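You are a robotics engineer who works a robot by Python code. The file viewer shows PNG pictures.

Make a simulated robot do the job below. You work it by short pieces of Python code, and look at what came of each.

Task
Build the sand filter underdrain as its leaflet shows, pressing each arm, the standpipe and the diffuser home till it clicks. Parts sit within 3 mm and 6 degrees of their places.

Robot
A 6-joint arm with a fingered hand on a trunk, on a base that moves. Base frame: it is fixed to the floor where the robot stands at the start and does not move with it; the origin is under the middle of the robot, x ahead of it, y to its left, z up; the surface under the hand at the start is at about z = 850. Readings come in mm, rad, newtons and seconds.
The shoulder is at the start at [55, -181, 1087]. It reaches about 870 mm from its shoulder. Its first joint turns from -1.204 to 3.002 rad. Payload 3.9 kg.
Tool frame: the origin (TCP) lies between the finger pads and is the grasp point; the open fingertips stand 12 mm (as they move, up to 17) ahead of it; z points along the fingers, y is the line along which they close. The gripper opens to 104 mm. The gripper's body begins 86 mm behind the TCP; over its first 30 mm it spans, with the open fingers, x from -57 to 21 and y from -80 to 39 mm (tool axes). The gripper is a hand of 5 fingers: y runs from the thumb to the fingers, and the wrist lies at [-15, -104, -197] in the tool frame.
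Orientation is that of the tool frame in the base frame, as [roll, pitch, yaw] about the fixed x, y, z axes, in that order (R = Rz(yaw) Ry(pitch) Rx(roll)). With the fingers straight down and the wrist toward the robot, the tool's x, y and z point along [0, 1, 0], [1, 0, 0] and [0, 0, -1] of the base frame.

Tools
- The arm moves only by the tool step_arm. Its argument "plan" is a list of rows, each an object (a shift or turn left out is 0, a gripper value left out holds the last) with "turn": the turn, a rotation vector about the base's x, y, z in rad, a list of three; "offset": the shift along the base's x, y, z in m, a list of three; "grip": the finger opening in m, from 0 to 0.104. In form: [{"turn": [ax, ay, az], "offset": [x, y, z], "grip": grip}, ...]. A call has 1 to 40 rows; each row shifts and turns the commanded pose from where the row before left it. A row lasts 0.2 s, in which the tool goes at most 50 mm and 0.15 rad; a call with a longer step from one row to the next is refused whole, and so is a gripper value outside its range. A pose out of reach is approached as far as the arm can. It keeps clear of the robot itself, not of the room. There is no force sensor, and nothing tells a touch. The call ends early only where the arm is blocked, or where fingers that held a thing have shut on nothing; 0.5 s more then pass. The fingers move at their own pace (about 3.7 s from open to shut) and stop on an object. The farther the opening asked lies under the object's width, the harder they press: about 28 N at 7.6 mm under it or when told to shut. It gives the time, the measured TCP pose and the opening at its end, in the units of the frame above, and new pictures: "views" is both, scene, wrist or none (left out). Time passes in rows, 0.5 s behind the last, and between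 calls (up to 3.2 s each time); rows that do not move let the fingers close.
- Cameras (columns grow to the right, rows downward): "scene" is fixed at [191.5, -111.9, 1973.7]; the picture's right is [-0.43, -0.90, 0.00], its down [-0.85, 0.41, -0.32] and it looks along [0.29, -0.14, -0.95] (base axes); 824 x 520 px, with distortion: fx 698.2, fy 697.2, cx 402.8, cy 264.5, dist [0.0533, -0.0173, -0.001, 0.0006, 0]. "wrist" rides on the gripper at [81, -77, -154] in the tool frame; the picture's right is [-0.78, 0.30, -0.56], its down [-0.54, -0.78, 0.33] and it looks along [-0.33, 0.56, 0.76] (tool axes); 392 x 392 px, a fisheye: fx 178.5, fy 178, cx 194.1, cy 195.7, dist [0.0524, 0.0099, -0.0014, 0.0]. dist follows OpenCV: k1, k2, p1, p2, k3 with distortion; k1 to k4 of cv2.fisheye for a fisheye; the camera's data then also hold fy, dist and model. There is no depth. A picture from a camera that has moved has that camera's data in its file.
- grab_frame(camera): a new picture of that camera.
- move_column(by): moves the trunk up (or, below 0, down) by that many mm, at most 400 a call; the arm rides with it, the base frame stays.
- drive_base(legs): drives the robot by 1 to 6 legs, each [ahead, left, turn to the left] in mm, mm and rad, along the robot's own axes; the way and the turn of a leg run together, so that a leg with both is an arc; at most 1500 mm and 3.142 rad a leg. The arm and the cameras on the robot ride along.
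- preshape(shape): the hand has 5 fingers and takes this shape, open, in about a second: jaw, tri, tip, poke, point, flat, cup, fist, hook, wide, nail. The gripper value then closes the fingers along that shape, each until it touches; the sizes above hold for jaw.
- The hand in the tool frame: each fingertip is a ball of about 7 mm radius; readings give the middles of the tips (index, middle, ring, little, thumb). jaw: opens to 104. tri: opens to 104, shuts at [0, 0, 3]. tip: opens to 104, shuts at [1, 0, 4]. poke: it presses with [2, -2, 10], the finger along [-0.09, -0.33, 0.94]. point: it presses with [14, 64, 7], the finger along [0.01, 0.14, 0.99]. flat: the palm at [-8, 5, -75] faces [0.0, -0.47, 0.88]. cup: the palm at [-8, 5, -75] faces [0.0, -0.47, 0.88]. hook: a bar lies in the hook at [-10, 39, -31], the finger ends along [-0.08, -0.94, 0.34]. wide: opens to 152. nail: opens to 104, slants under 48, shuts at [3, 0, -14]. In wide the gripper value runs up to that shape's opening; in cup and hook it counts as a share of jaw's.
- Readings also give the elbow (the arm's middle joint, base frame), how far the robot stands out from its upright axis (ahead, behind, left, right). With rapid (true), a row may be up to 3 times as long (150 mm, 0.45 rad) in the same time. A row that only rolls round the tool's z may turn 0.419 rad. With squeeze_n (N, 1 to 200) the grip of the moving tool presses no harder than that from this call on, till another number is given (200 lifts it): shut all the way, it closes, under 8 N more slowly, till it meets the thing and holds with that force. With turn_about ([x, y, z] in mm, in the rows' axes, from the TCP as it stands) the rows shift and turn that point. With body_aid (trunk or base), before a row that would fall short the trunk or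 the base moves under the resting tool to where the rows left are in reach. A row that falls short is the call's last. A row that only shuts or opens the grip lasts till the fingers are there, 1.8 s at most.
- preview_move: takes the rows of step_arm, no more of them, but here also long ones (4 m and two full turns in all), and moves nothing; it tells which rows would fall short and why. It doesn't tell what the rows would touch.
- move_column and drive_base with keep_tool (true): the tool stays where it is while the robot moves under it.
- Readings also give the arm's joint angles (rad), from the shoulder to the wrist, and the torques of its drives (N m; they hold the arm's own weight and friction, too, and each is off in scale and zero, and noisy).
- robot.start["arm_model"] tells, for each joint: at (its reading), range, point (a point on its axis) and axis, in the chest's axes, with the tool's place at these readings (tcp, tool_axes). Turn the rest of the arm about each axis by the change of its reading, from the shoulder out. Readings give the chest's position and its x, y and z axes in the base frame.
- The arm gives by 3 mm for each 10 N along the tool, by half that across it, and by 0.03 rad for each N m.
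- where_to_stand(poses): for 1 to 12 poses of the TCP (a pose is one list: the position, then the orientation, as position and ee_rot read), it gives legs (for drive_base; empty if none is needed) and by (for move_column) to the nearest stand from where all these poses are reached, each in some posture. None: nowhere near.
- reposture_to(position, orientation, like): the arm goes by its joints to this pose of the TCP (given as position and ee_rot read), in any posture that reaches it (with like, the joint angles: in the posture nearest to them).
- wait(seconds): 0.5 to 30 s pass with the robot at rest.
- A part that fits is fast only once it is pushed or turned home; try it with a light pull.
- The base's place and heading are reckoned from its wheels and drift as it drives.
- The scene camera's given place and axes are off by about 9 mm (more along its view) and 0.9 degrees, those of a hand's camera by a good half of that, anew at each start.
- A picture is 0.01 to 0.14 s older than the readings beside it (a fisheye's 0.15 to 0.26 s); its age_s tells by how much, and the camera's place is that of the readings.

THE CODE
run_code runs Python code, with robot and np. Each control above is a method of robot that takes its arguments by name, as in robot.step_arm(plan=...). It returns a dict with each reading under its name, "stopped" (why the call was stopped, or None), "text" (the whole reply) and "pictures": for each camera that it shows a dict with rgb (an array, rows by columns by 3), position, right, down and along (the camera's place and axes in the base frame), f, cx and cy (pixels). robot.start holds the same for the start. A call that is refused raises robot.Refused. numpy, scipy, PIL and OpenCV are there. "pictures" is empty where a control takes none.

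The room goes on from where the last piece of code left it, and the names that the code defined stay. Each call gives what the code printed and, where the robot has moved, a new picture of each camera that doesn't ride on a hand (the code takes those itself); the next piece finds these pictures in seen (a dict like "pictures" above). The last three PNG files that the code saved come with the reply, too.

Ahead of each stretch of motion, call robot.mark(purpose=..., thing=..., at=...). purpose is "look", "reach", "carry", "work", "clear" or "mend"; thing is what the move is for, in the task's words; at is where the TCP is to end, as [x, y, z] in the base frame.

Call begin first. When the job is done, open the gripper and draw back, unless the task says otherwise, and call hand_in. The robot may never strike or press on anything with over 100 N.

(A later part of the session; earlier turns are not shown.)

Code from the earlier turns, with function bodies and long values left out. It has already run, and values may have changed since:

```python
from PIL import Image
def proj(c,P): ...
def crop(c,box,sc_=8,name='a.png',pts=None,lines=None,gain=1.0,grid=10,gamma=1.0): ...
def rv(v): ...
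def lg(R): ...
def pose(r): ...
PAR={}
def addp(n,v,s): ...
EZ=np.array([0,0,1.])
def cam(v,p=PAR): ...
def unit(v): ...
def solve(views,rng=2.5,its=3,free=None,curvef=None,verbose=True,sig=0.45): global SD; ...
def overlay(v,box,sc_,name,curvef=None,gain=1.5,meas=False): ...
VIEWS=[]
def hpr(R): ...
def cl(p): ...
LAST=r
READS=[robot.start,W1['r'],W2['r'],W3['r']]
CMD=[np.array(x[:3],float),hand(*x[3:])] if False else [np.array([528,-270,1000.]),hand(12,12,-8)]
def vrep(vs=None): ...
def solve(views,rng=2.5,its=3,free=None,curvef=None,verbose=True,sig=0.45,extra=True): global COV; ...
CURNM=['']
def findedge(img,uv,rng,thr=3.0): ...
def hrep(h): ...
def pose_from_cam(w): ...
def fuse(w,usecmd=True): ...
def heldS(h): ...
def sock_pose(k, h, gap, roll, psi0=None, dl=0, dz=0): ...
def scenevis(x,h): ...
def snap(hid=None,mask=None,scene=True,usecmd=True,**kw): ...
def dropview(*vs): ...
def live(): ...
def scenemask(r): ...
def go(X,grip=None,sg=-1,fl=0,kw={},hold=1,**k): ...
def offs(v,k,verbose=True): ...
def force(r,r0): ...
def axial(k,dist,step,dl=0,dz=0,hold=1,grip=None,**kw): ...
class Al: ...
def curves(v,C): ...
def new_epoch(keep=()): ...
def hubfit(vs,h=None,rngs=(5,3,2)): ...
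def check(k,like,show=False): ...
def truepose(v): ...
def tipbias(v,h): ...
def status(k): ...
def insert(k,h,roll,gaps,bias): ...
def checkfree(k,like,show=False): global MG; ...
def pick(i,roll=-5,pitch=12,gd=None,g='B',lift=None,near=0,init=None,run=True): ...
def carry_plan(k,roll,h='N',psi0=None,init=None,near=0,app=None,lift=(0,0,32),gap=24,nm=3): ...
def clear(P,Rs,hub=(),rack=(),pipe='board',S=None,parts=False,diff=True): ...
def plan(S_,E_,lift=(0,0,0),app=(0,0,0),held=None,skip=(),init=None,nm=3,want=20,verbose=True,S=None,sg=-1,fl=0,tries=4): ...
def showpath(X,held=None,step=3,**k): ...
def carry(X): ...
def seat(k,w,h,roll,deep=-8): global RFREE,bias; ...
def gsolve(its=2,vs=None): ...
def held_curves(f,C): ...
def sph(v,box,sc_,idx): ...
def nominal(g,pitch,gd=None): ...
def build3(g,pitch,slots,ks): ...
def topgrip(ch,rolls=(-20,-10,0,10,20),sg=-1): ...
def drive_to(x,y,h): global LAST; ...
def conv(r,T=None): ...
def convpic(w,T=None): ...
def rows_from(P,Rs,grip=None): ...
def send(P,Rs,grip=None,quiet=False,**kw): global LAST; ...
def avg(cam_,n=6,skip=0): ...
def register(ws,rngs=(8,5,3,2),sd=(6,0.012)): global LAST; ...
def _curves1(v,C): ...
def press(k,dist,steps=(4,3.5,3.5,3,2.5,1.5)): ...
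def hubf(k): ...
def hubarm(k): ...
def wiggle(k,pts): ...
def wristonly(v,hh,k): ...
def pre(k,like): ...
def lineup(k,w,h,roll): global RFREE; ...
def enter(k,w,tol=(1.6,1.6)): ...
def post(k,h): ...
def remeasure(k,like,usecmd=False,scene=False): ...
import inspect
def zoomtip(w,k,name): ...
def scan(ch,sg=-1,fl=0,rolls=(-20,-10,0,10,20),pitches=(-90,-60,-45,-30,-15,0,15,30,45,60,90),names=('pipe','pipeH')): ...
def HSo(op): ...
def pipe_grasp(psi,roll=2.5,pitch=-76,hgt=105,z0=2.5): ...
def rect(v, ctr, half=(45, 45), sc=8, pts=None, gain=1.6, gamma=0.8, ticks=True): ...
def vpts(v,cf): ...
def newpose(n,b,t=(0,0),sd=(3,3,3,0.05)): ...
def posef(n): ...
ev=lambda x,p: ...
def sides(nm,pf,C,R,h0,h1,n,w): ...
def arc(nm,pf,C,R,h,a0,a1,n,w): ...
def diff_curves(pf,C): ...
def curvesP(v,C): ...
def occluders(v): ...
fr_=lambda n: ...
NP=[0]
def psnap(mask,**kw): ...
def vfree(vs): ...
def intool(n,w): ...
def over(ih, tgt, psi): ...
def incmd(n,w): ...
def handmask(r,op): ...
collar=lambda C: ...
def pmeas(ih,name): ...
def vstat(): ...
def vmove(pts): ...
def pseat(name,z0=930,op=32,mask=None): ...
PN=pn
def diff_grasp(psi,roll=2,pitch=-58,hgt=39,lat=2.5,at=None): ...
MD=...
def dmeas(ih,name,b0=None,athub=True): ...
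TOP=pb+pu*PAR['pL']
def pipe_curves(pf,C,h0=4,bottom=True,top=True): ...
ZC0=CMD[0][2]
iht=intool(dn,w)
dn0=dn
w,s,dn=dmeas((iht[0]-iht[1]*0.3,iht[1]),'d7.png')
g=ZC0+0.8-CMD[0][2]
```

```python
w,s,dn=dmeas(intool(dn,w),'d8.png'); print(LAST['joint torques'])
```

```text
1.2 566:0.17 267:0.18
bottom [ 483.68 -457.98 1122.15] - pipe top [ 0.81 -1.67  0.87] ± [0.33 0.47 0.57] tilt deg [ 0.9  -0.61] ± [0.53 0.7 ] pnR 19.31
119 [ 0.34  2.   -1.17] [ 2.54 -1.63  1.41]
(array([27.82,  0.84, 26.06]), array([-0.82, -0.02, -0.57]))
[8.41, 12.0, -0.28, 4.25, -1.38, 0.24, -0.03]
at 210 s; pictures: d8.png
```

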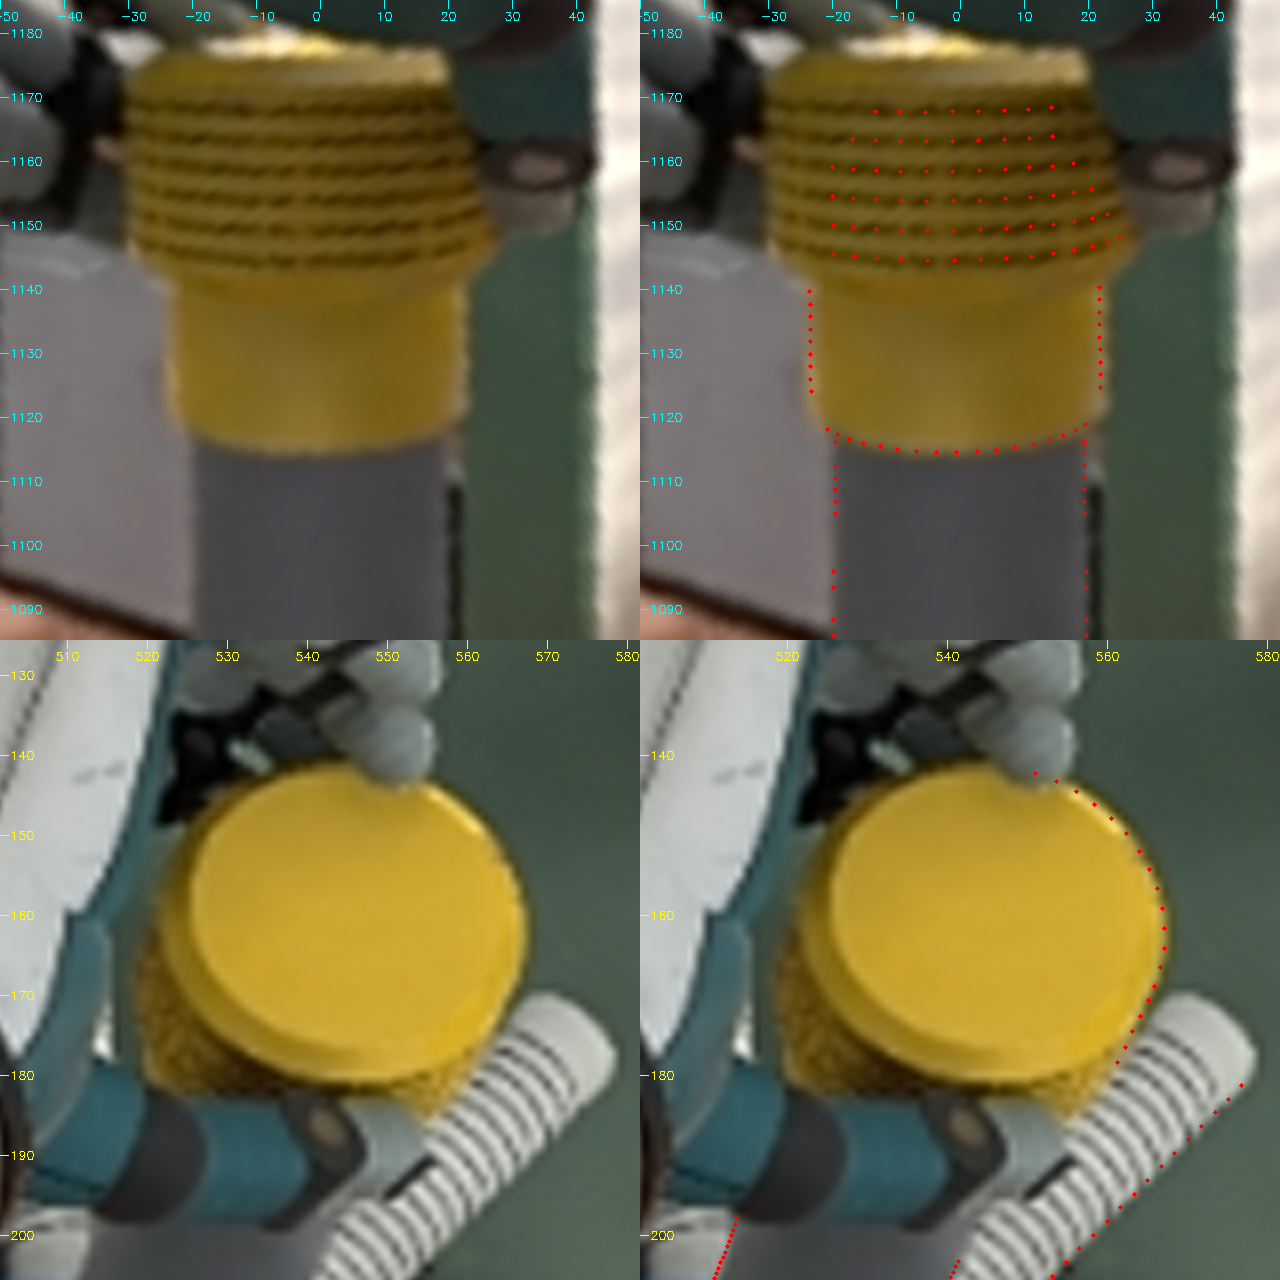

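```python
H=[PAR['hx'],PAR['hy'],955]
Image.fromarray(np.hstack([crop(w,(20,140,100,220),9,None,gain=2),crop(s,(485,200,545,260),12,None,gain=2)])).save('d9.png'); overlay(w,(0,0,392,392),3,'d9b.png',curvesP)
for r in READS[-18:]:
    p,R=pose(r); print('%.1f'%r['time_s'],'cmd',r['cmd'][0].round(1),'err',(p-r['cmd'][0]).round(1),(lg(R@r['cmd'][1].T)*1000).round(),r['joint torques'])
```

```text
175.2 cmd [ 371.  -497.9  912.4] err [ 1.   0.1 -0.2] [-2.  4.  2.] [4.27, 17.68, -0.26, 1.98, -0.11, -0.44, 0.01]
181.2 cmd [ 639.5 -263.8  964.6] err [0.4 0.2 1.3] [ 7.  2. -4.] [10.16, 3.28, -0.4, 7.38, -0.91, 0.12, 0.06]
183.4 cmd [ 639.5 -263.8  964.6] err [0.5 0.2 1. ] [ 4.  6. -6.] [11.02, 2.45, -0.3, 6.86, -0.77, 0.23, 0.16]
186.5 cmd [ 485.5 -455.1 1063.8] err [ 1.6 -0.1  0.8] [ 5. -5. -2.] [11.12, 9.22, -0.38, 6.12, -1.48, 0.13, -0.01]
187.4 cmd [ 484.4 -454.2 1059.9] err [2.  0.8 1.8] [ 6. -5. -2.] [10.91, 8.2, -0.13, 6.48, -1.68, 0.12, 0.03]
188.7 cmd [ 484.4 -454.7 1047.9] err [0.  0.8 1.2] [ 6. -5. -2.] [10.79, 8.25, -0.22, 5.97, -1.68, -0.02, -0.01]
190.3 cmd [ 484.4 -454.7 1025.9] err [2.  0.9 8.2] [ -3. -10.  -3.] [5.18, 3.18, -0.18, 3.0, 1.74, -0.24, 0.34]
191.1 cmd [ 484.4 -454.7 1022.9] err [ 1.7  0.8 10.9] [ -9. -13.  -3.] [4.48, 0.79, -0.12, 1.18, 2.91, -0.05, 0.51]
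192.3 cmd [ 484.4 -454.7 1037.7] err [ 1.1  0.4 -1.4] [14.  3. -1.] [12.17, 10.1, -0.14, 7.77, -2.64, -0.42, -0.18]
193.7 cmd [ 484.4 -454.7 1037.7] err [0.9 0.2 1.8] [ 9. -0. -2.] [10.44, 8.19, -0.41, 6.27, -1.25, 0.05, 0.07]
197.3 cmd [ 689.  -154.7  898.2] err [-0.3  1.3  0.3] [ 2.  6. -2.] [13.56, 0.53, -0.26, 7.6, -0.9, 0.44, 0.0]
199.5 cmd [ 689.  -154.7  898.2] err [0.1 1.1 0.7] [ 2.  6. -2.] [14.07, 0.15, -0.39, 6.73, -0.94, 0.24, 0.06]
203.8 cmd [ 484.3 -455.7 1165.7] err [ 0.1 -0.3  2.5] [ 6.  0. -1.] [8.06, 11.17, -0.09, 3.61, -1.4, 0.34, 0.0]
204.8 cmd [ 485.1 -455.1 1159.1] err [-0.1  0.8  0.7] [ 4. -1. -1.] [8.26, 10.88, -0.58, 3.91, -1.41, 0.39, -0.02]
205.9 cmd [ 485.1 -455.2 1150.1] err [0.5 1.6 1.3] [ 4. -1. -1.] [7.44, 10.86, -0.2, 3.87, -1.42, 0.41, 0.03]
207.5 cmd [ 484.8 -455.2 1126.1] err [ 0.2  1.8 10. ] [ -9. -14.  -2.] [1.21, 3.87, -0.33, 0.75, 2.02, -0.27, 0.41]
209.2 cmd [ 484.8 -455.2 1139.5] err [0.9 0.8 1.7] [ 4. -2. -1.] [7.87, 11.36, -0.46, 4.85, -1.63, 0.28, -0.04]
210.3 cmd [ 484.8 -455.2 1159.9] err [0.9 0.4 2. ] [ 2. -1. -2.] [8.41, 12.0, -0.28, 4.25, -1.38, 0.24, -0.03]
at 210 s; pictures: d9.png, d9b.png
```

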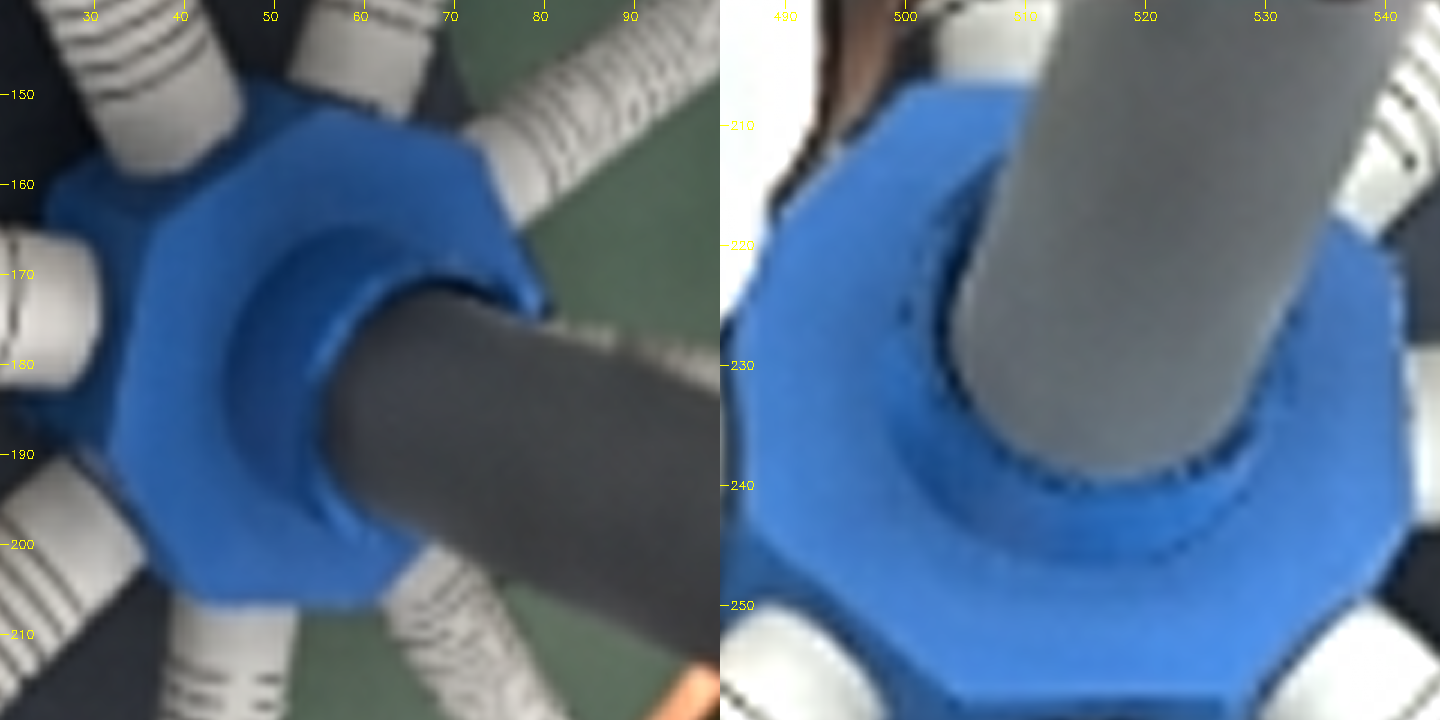

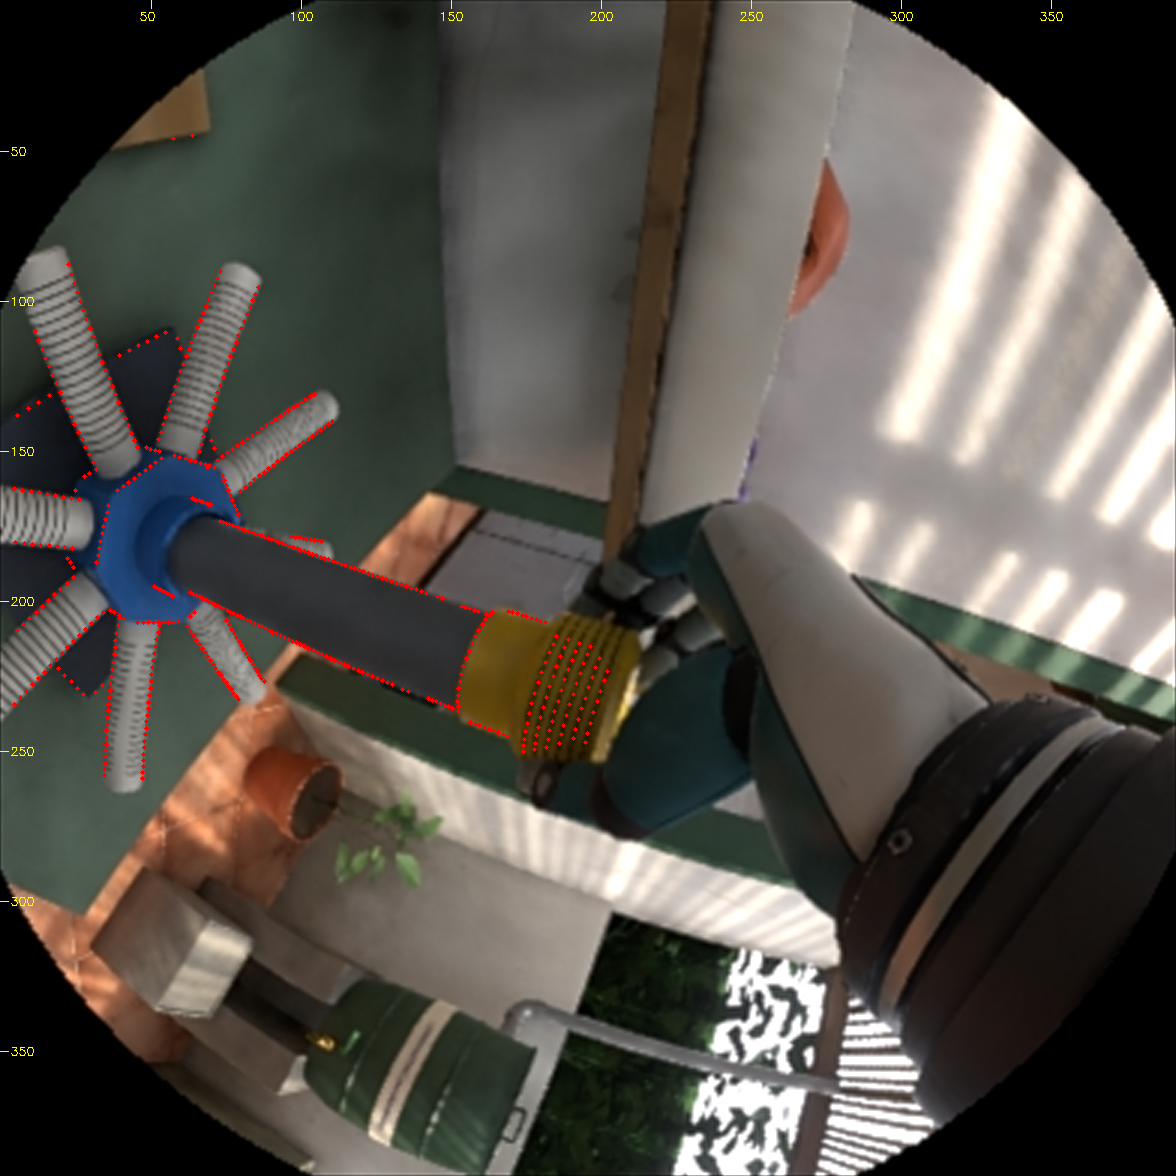

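```python
addp('pnR',17.2,0.01)
def ameas(name,zb):
    NP[0]+=1; pn=newpose('Q%d_'%NP[0],(PAR['hx'],PAR['hy'],zb),sd=(1.5,1.5,3,0.03)); dn='A'+pn
    w,s=psnap(MD,dp=dn,pp=pn,pkw=dict(h0=max(4,958-zb),bottom=False,top=False)); w['more']=collar; s['mask']=s['mask']|handmask(w['r'],56); s['drop']=('harmring','colin','board')
    for rng in (3,2,1.5,1.2):
        w['drop']=('harmring','colin')+(('Dring',) if rng>1.6 else ()); solve([w,s],rng,3,lambda n:n.startswith((pn,)+vfree([w])),curvesP,extra=False,verbose=rng<1.3)
    b,u=posef(pn)(PAR); H0=np.array([PAR['hx'],PAR['hy'],0]); print('pipe bottom',b-H0,'±',np.array([SD[pn+k] for k in 'xyz']),'tilt',np.degrees(u[:2]),'at grip',b+u*207-H0); vrep([w]); print(intool(dn,w))
    Image.fromarray(np.hstack([overlay(w,(20,120,230,290),4,None,curvesP),overlay(s,(470,130,606,266),5,None,curvesP)])).save(name); return w,s,pn
_posef=posef
def posef(n):
    if n[0]=='A':
        def f(p): b,u=_posef(n[1:])(p); return b+u*169.2,u
        return f
    return _posef(n)
w,s,pn=ameas('e1.png',953); print(posef(PN)(PAR))
```

```text
1.2 549:0.17 253:0.14
pipe bottom [ -0.67  -0.77 953.02] ± [0.27 0.52 0.55] tilt [ 0.59 -0.34] at grip [   1.47   -2.01 1160.  ]
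121 [ 0.73  1.94 -1.23] [ 2.56 -0.52  1.09]
(array([27.65,  0.82, 26.05]), array([-0.82, -0.03, -0.57]))
(array([ 482.62, -456.5 ,  930.87]), array([0., 0., 1.]))
at 210 s; pictures: e1.png
```

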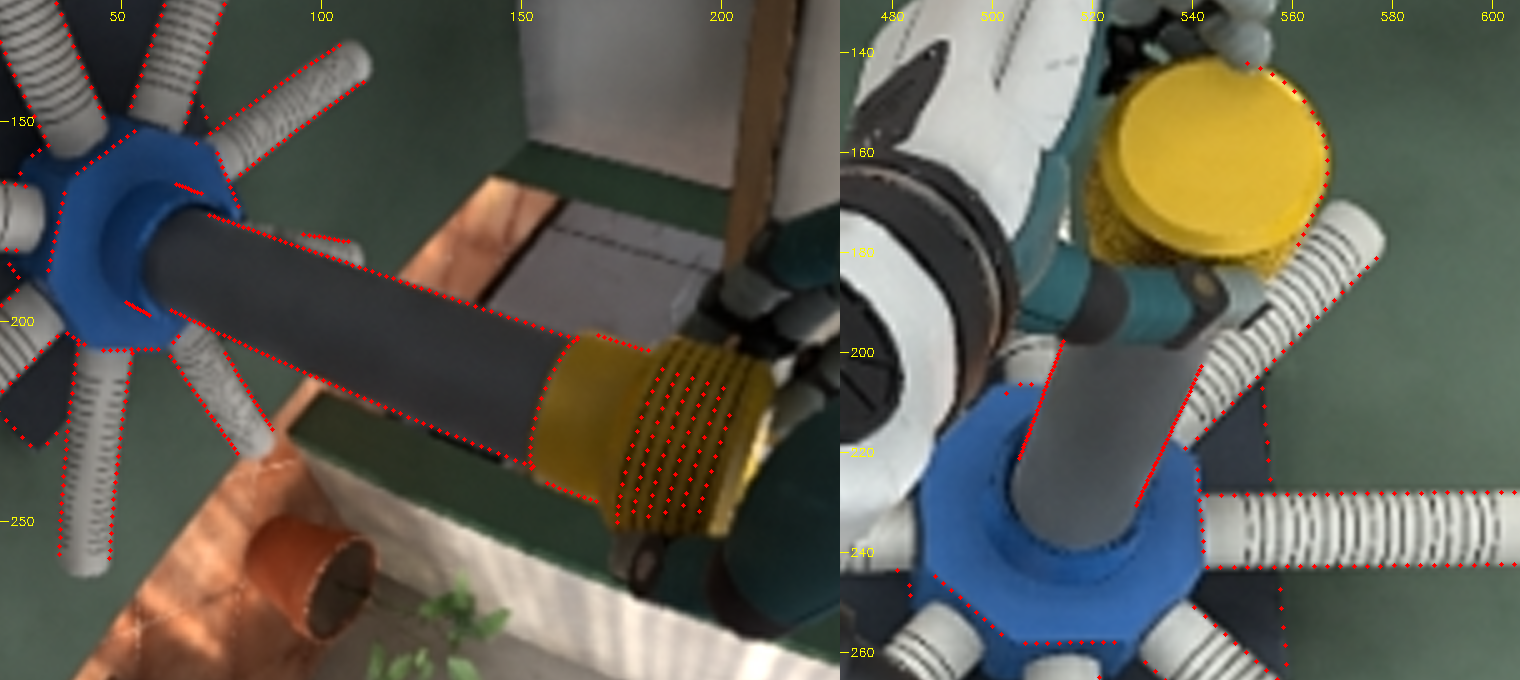

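```python
RFREE=LAST; rot=np.cross(unit(np.array([np.radians(0.6),np.radians(-0.28),1])),EZ)
robot.mark(purpose='mend',thing='standpipe',at=cl(CMD[0]+[-1.3,1.3,-23]))
fs=np.array([0.5,1,1,1,1]); zs=np.array([0.6,2.5,6,11,16])
send(CMD[0]+np.outer(fs,[-1.2,1.1,0])-np.outer(zs,EZ),[rv(rot*f_)@CMD[1] for f_ in fs],quiet=True); e=vstat()
```

```text
t 211.7 z 1146.1 cmd 1143.9 err [0.89 0.33 2.22] mrad [ 7. -1. -2.] F [-1.17  0.49 -0.24] grip 43.4
at 212 s; pictures: scene
```

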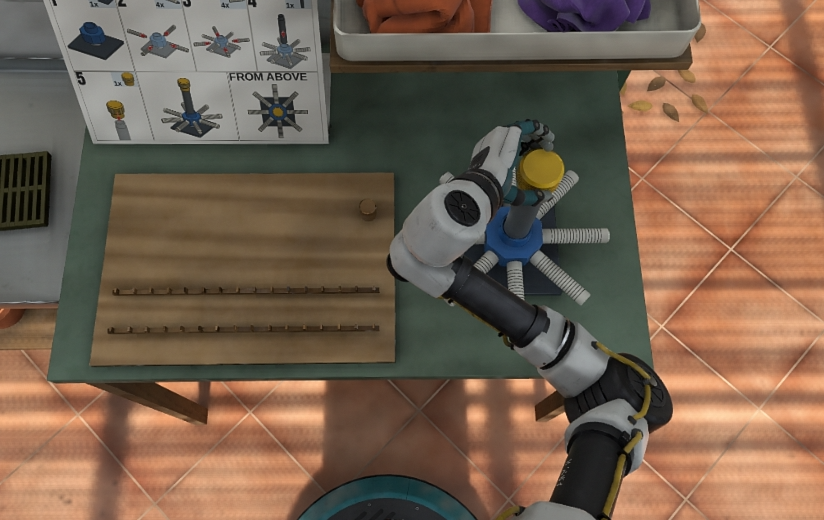

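```python
w,s,pn=ameas('e2.png',937.5+max(0,e[2]-2)); print(LAST['joint torques'])
def pipeonly(wv,sv):
    keep=dict(PAR); n=newpose('Qt_',(PAR['hx'],PAR['hy'],931),sd=(0.6,0.6,0.01,0.03)); a,b_=dict(wv),dict(sv)
    for v in (a,b_): v['pp']=n; v['pkw']=dict(h0=30,top=False); v['drop']=tuple(v['drop'])+('D',)
    for rng in (1.5,1.2): solve([a,b_],rng,3,lambda m:m.startswith((n,)+vfree([a])),curvesP,extra=False,verbose=False)
    b,u=posef(n)(PAR); H0=np.array([PAR['hx'],PAR['hy'],0]); print('t %.1f'%wv['r']['time_s'],'bottom',(b-H0)[:2],'top',(b+u*207-H0)[:2]); PAR.update(keep)
for i in range(111,len(VIEWS),2): pipeonly(VIEWS[i],VIEWS[i+1])
```

```text
1.2 558:0.16 262:0.15
pipe bottom [ -0.7    0.02 939.36] ± [0.27 0.58 0.52] tilt [0.17 0.07] at grip [  -0.09    0.26 1146.36]
123 [0.19 1.85 0.16] [-0.07 -0.86  1.56]
(array([27.88, -0.25, 24.68]), array([-0.82, -0.03, -0.57]))
[7.39, 12.14, -0.25, 4.52, -1.34, 0.07, -0.1]
t 203.8 bottom [-0.01 -0.02] top [ 0.32 -0.23]
t 204.8 bottom [ 0.23 -0.  ] top [-0.14 -0.08]
t 207.5 bottom [ 0.05 -0.09] top [-0.46  0.9 ]
t 209.2 bottom [-0.26 -0.05] top [0.41 0.6 ]
t 210.3 bottom [-0.59 -0.37] top [ 0.68 -1.9 ]
t 210.3 bottom [-0.56 -0.37] top [ 0.65 -1.88]
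t 211.7 bottom [-0.5  -0.16] top [-0.34  1.09]
at 212 s; pictures: e2.png
```

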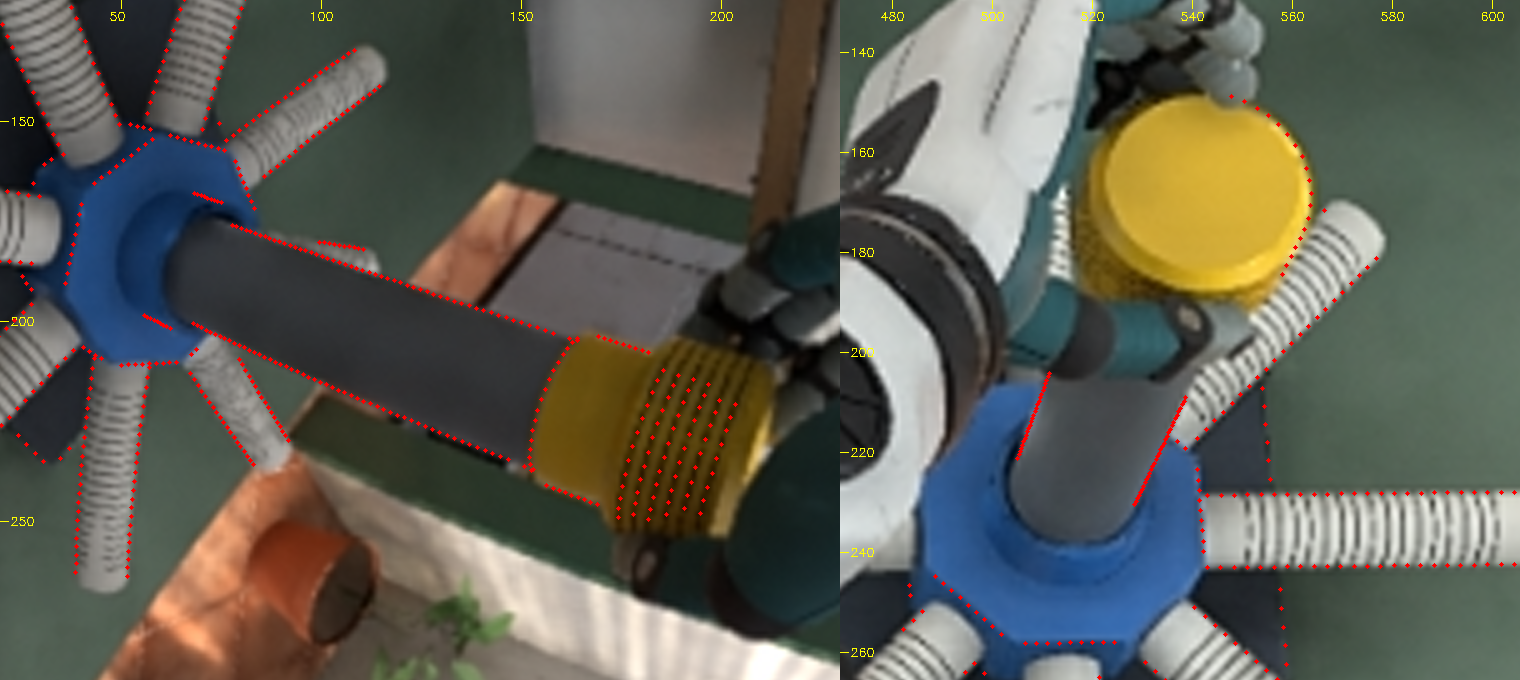

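```python
RFREE=LAST; C0=CMD[0].copy(); R0c=CMD[1].copy(); ZS=1135.8
def vgo(zs):
    P=np.array([[C0[0],C0[1]-0.4,z] for z in zs]); Rs=[rv(np.array([1.0,0.8,0])*1e-3*max(0,ZS-z))@R0c for z in zs]
    send(P,Rs,quiet=True); return vstat()
robot.mark(purpose='work',thing='standpipe',at=cl([C0[0],C0[1],ZS]))
e=vgo([1141,1138,1135.5,1133,1130.5,1128,1126,1125]); print(LAST['joint torques'])
```

```text
t 213.7 z 1136.0 cmd 1125.0 err [ 1.59  1.33 11.  ] mrad [ -7. -24.  -2.] F [ -2.62   0.47 -22.03] grip 43.4
[0.14, 3.04, -0.45, 0.0, 2.9, -1.24, 0.32]
at 214 s; pictures: scene
```

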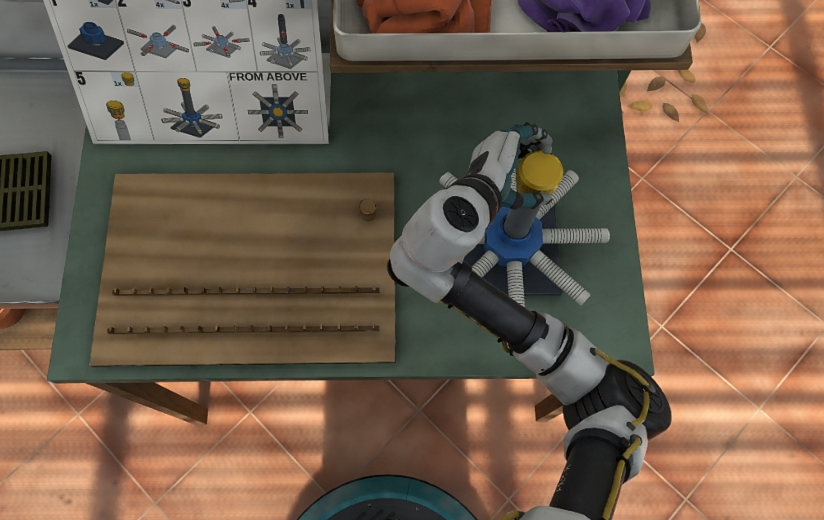

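```python
wA,sA,pnA=ameas('e3.png',931); pipeonly(wA,sA)
```

```text
1.2 547:0.16 269:0.14
pipe bottom [  0.14  -0.1  931.57] ± [0.3  0.63 0.49] tilt [-0.04 -0.01] at grip [  -0.02   -0.14 1138.57]
125 [ 0.39  1.63 -0.38] [-0.97 -2.43  0.15]
(array([25.36, -0.15, 24.62]), array([-0.82, -0.02, -0.57]))
t 213.7 bottom [ 0.09 -0.15] top [-0.28  1.34]
at 214 s; pictures: e3.png
```

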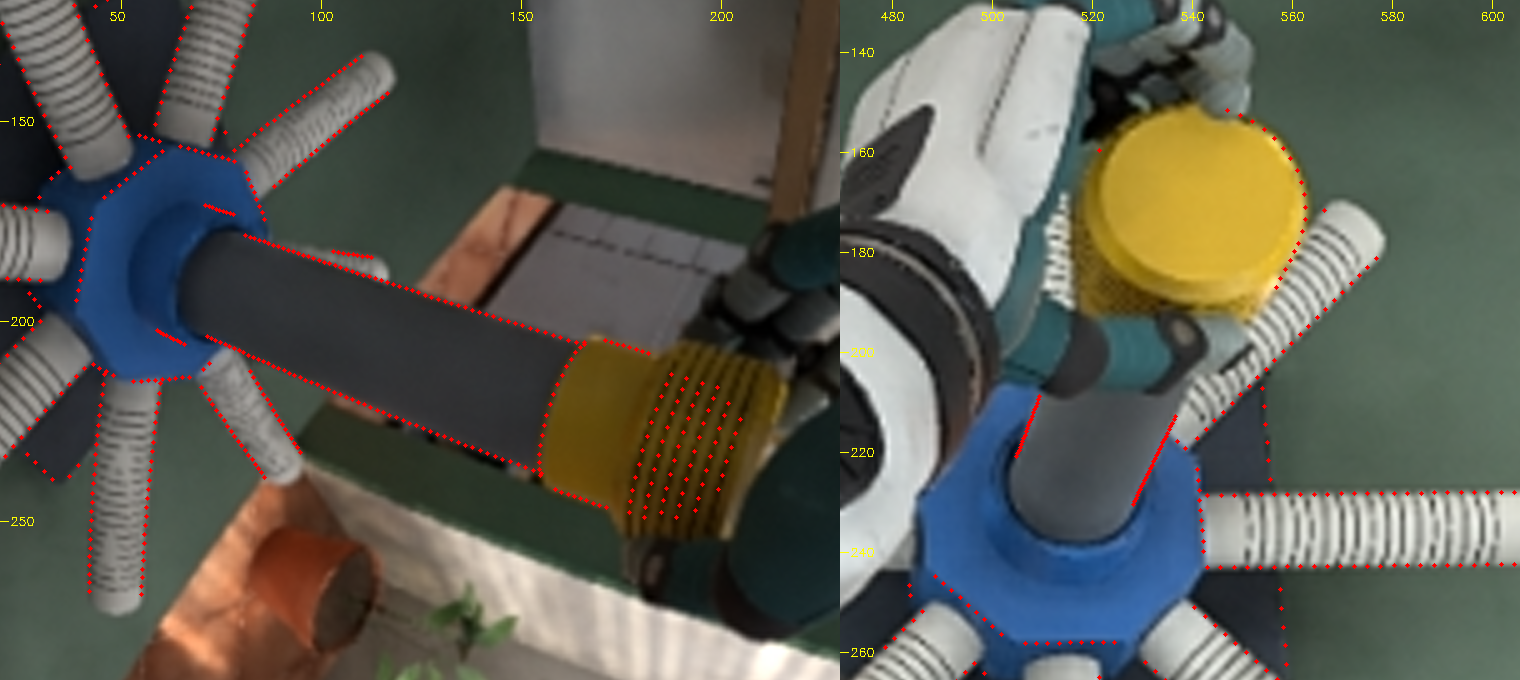

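```python
e=vgo([1127.5,1130.5,1133,1135,1136.3,1137]); print(LAST['joint torques'])
```

```text
t 215.4 z 1138.8 cmd 1137.0 err [0.78 0.23 1.8 ] mrad [12.  7.  1.] F [ 0.86 -0.46 -0.76] grip 43.0
[7.67, 11.02, -0.68, 4.06, -1.36, 0.2, -0.05]
at 215 s; pictures: scene
```

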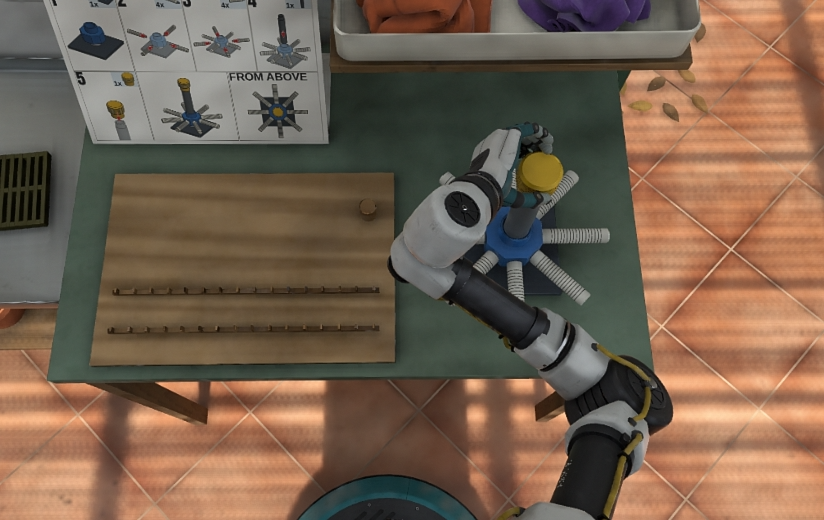

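```python
wB,sB,pnB=ameas('e4.png',931)
e=vgo([1137.9,1138.7,1139.3]); print(LAST['joint torques'])
```

```text
1.2 571:0.18 262:0.14
pipe bottom [ -0.22   0.03 931.49] ± [0.3  0.61 0.5 ] tilt [-0.07  0.  ] at grip [  -0.47    0.03 1138.49]
127 [ 0.49  1.74 -0.24] [ 0.92 -1.45 -0.18]
(array([28.22,  0.49, 24.94]), array([-0.82, -0.04, -0.57]))
t 216.2 z 1140.1 cmd 1139.3 err [1.18 0.23 0.8 ] mrad [10. -2. -1.] F [ 0.85 -0.18 -0.02] grip 43.0
[7.1, 11.93, -0.14, 4.58, -1.46, 0.3, -0.08]
at 216 s; pictures: scene, e4.png
```

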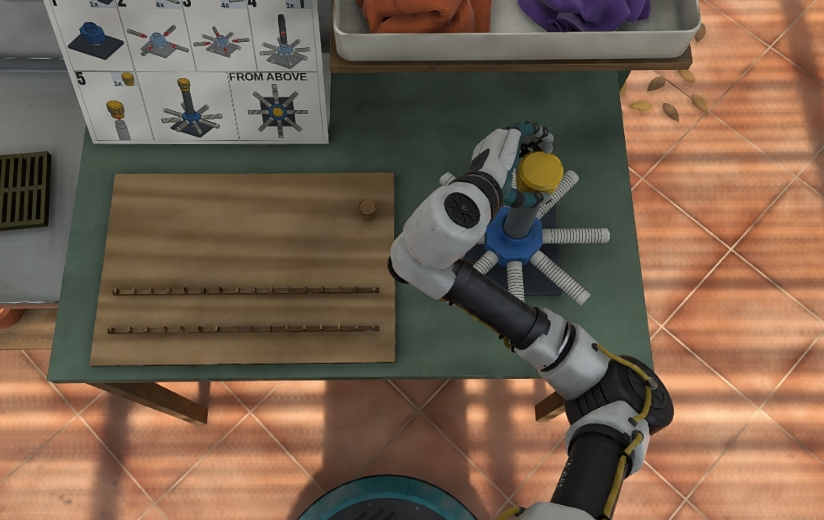

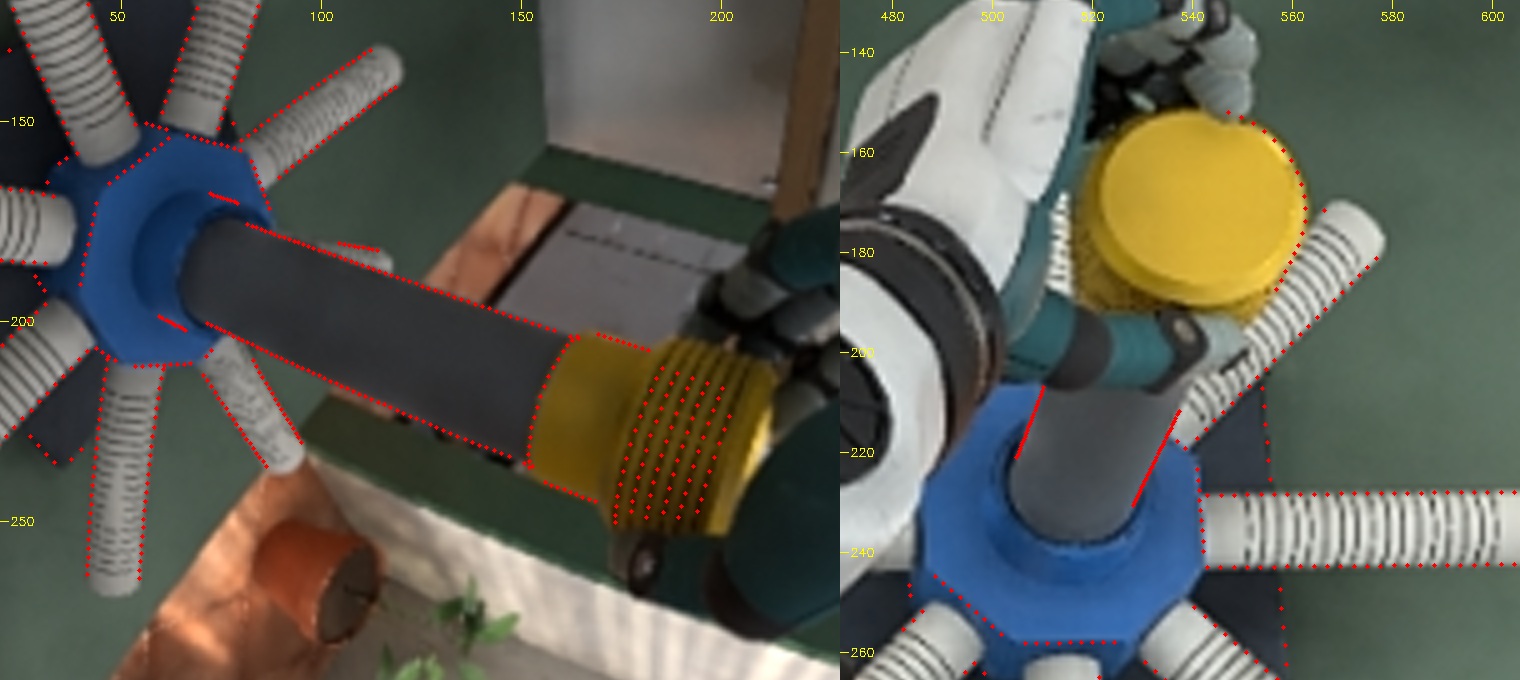

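```python
wC,sC,pnC=ameas('e5.png',931)
def dshift(s1,s2):
    # shift of the diffuser's free outline between two scene pictures, as mm along z
    c=cam(s1); P=arc('x',posef('A'+pnA),c['position'],'dR2','dh2',np.pi/2,1.5*np.pi,60,1)[0][1](PAR); uv=proj(c,P); k=uv[:,0]>554; CURNM[0]='x'
    m1,n1,o1,_=findedge(s1['rgb'],uv,2); m2,n2,o2,_=findedge(s2['rgb'],uv,2); g=((proj(c,P+EZ)-uv)*n1).sum(1); d=((m2-m1)*n1).sum(1); k&=o1&o2
    return (g[k]@d[k])/(g[k]@g[k])
print('scene: rise in mm, unloaded %.2f, pulled %.2f, earlier (loose) pull %.2f'%(dshift(sA,sB),dshift(sA,sC),dshift(VIEWS[116],VIEWS[118])))
```

```text
1.2 555:0.18 264:0.14
pipe bottom [  0.17  -0.2  932.52] ± [0.31 0.62 0.5 ] tilt [-0.15  0.05] at grip [  -0.36   -0.03 1139.52]
129 [ 0.06  1.99 -0.53] [0.01 3.21 1.14]
(array([28.02,  0.57, 25.56]), array([-0.82, -0.04, -0.57]))
scene: rise in mm, unloaded -0.40, pulled 1.03, earlier (loose) pull 1.16
at 216 s; pictures: e5.png
```

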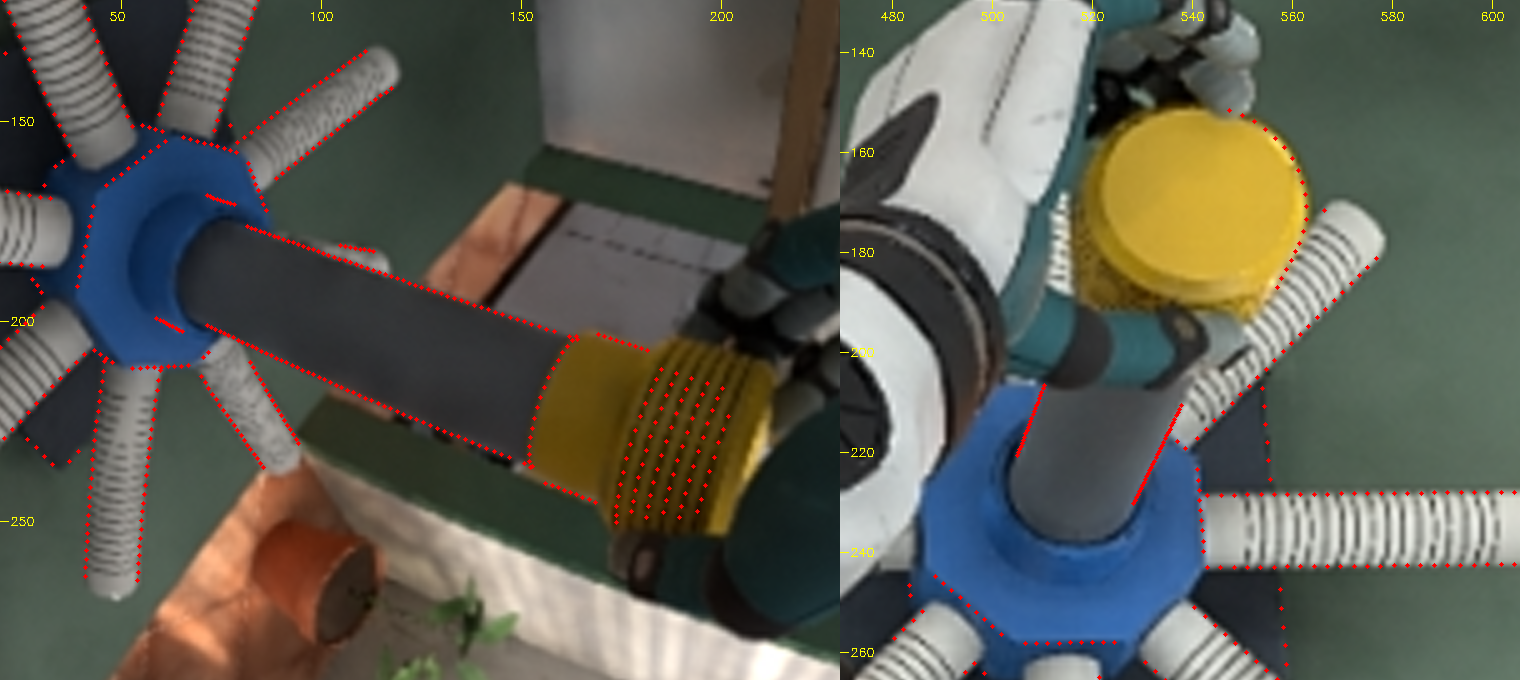

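```python
A6,D6=hubf(6)(PAR); r0=None
for r in READS[:40]:
    p,R=pose(r)
    if np.linalg.norm(p-A6)<130 and r['time_s']<60:
        if r0 is None: r0=r
        print('%.1f'%r['time_s'],'cmd %.1f act %.1f'%((r['cmd'][0]-A6)@D6,(p-A6)@D6),'z %.1f'%p[2],'F %.1f'%(force(r,r0)@D6),'grip',r['grip_width'])
Image.fromarray(np.hstack([rect(v,TOP-EZ*22,(34,20),9,gain=2.2) for v in (wA,wB,wC)])).save('e6.png')
```

```text
20.9 cmd -92.0 act -92.0 z 908.4 F 0.0 grip 16.0
21.9 cmd -79.0 act -78.8 z 908.4 F 1.6 grip 16.0
23.1 cmd -64.0 act -70.5 z 909.1 F 9.8 grip 15.5
24.2 cmd -56.0 act -63.4 z 907.2 F 19.2 grip 15.8
25.3 cmd -70.0 act -65.2 z 907.3 F -4.0 grip 15.8
26.2 cmd -73.0 act -68.1 z 903.0 F -6.2 grip 12.6
27.5 cmd -67.0 act -67.9 z 907.8 F 1.3 grip 35.4
29.3 cmd -67.0 act -68.0 z 907.8 F 1.2 grip 13.1
30.4 cmd -83.0 act -82.8 z 909.3 F 0.8 grip 12.9
32.0 cmd -71.8 act -72.0 z 909.6 F -0.0 grip 12.3
33.3 cmd -56.3 act -63.5 z 910.6 F 11.4 grip 12.2
33.8 cmd -54.6 act -62.8 z 910.9 F 14.2 grip 11.9
34.9 cmd -67.6 act -64.4 z 909.8 F -1.7 grip 12.0
36.1 cmd -67.6 act -68.0 z 910.1 F 2.2 grip 34.9
50.5 cmd 45.5 act 45.7 z 908.5 F -4.7 grip 13.5
52.1 cmd 45.6 act 46.4 z 908.8 F -3.8 grip 12.6
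53.1 cmd 45.5 act 45.6 z 907.9 F -1.8 grip 12.8
54.2 cmd 45.5 act 45.5 z 909.4 F -4.2 grip 35.2
at 216 s; pictures: e6.png
```

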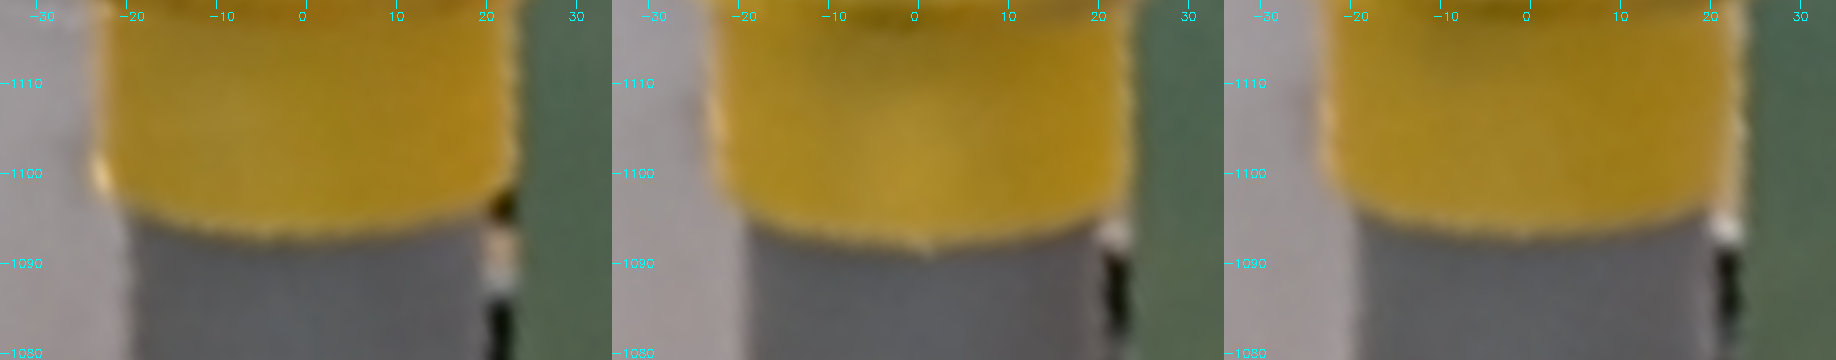

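```python
robot.mark(purpose='mend',thing='standpipe',at=cl(CMD[0]+[0,0,30]))
e=vmove([(0,0,t) for t in (2.5,8,16,23.5,28,30)]); print(LAST['joint torques'])
```

```text
t 217.8 z 1169.3 cmd 1169.3 err [0.19 0.93 0.  ] mrad [9. 1. 1.] F [ 1.65 -1.91  0.32] grip 42.6
[8.43, 11.49, -0.08, 3.84, -1.62, 0.32, -0.09]
at 218 s; pictures: scene
```

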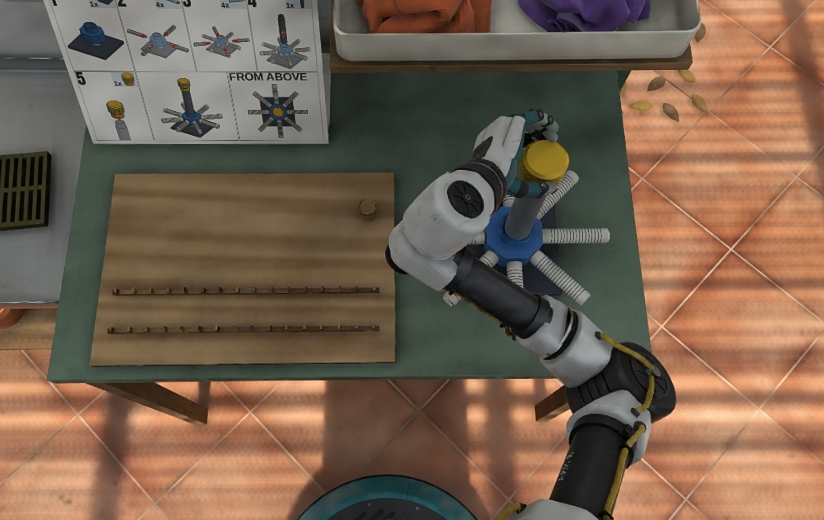

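```python
def pipe_curves(pf,C,h0=4,bottom=True,top=True):
    b,u=pf(PAR); o=sides('Pside',pf,C,'pR',h0,166,56,0.9)
    if bottom: o+=arc('Pbot',pf,C,'pR','pch',-1.3,1.3,15,0.7) if unit(C-b)@u>0.7 else arc('Pbot',pf,C,lambda p:p['pR']-p['pch'],0,-1.0,1.0,15,0.7)
    return o
exec(inspect.getsource(ameas).replace("bottom=False","bottom=zb>958"))
w,s,pn=ameas('e7.png',962.5)
Image.fromarray(np.hstack([overlay(w,(20,140,100,220),9,None,curvesP,gain=2),overlay(s,(485,200,545,260),12,None,curvesP,gain=2)])).save('e7b.png')
```

```text
1.2 560:0.16 265:0.14
pipe bottom [ -5.51   3.71 962.7 ] ± [0.2  0.32 0.5 ] tilt [ 1.35 -1.07] at grip [  -0.62   -0.14 1169.61]
131 [ 0.53  1.09 -0.78] [-0.7  -1.13 -0.26]
(array([27.9 , -1.15, 24.23]), array([-0.83, -0.01, -0.56]))
at 218 s; pictures: e7.png, e7b.png
```

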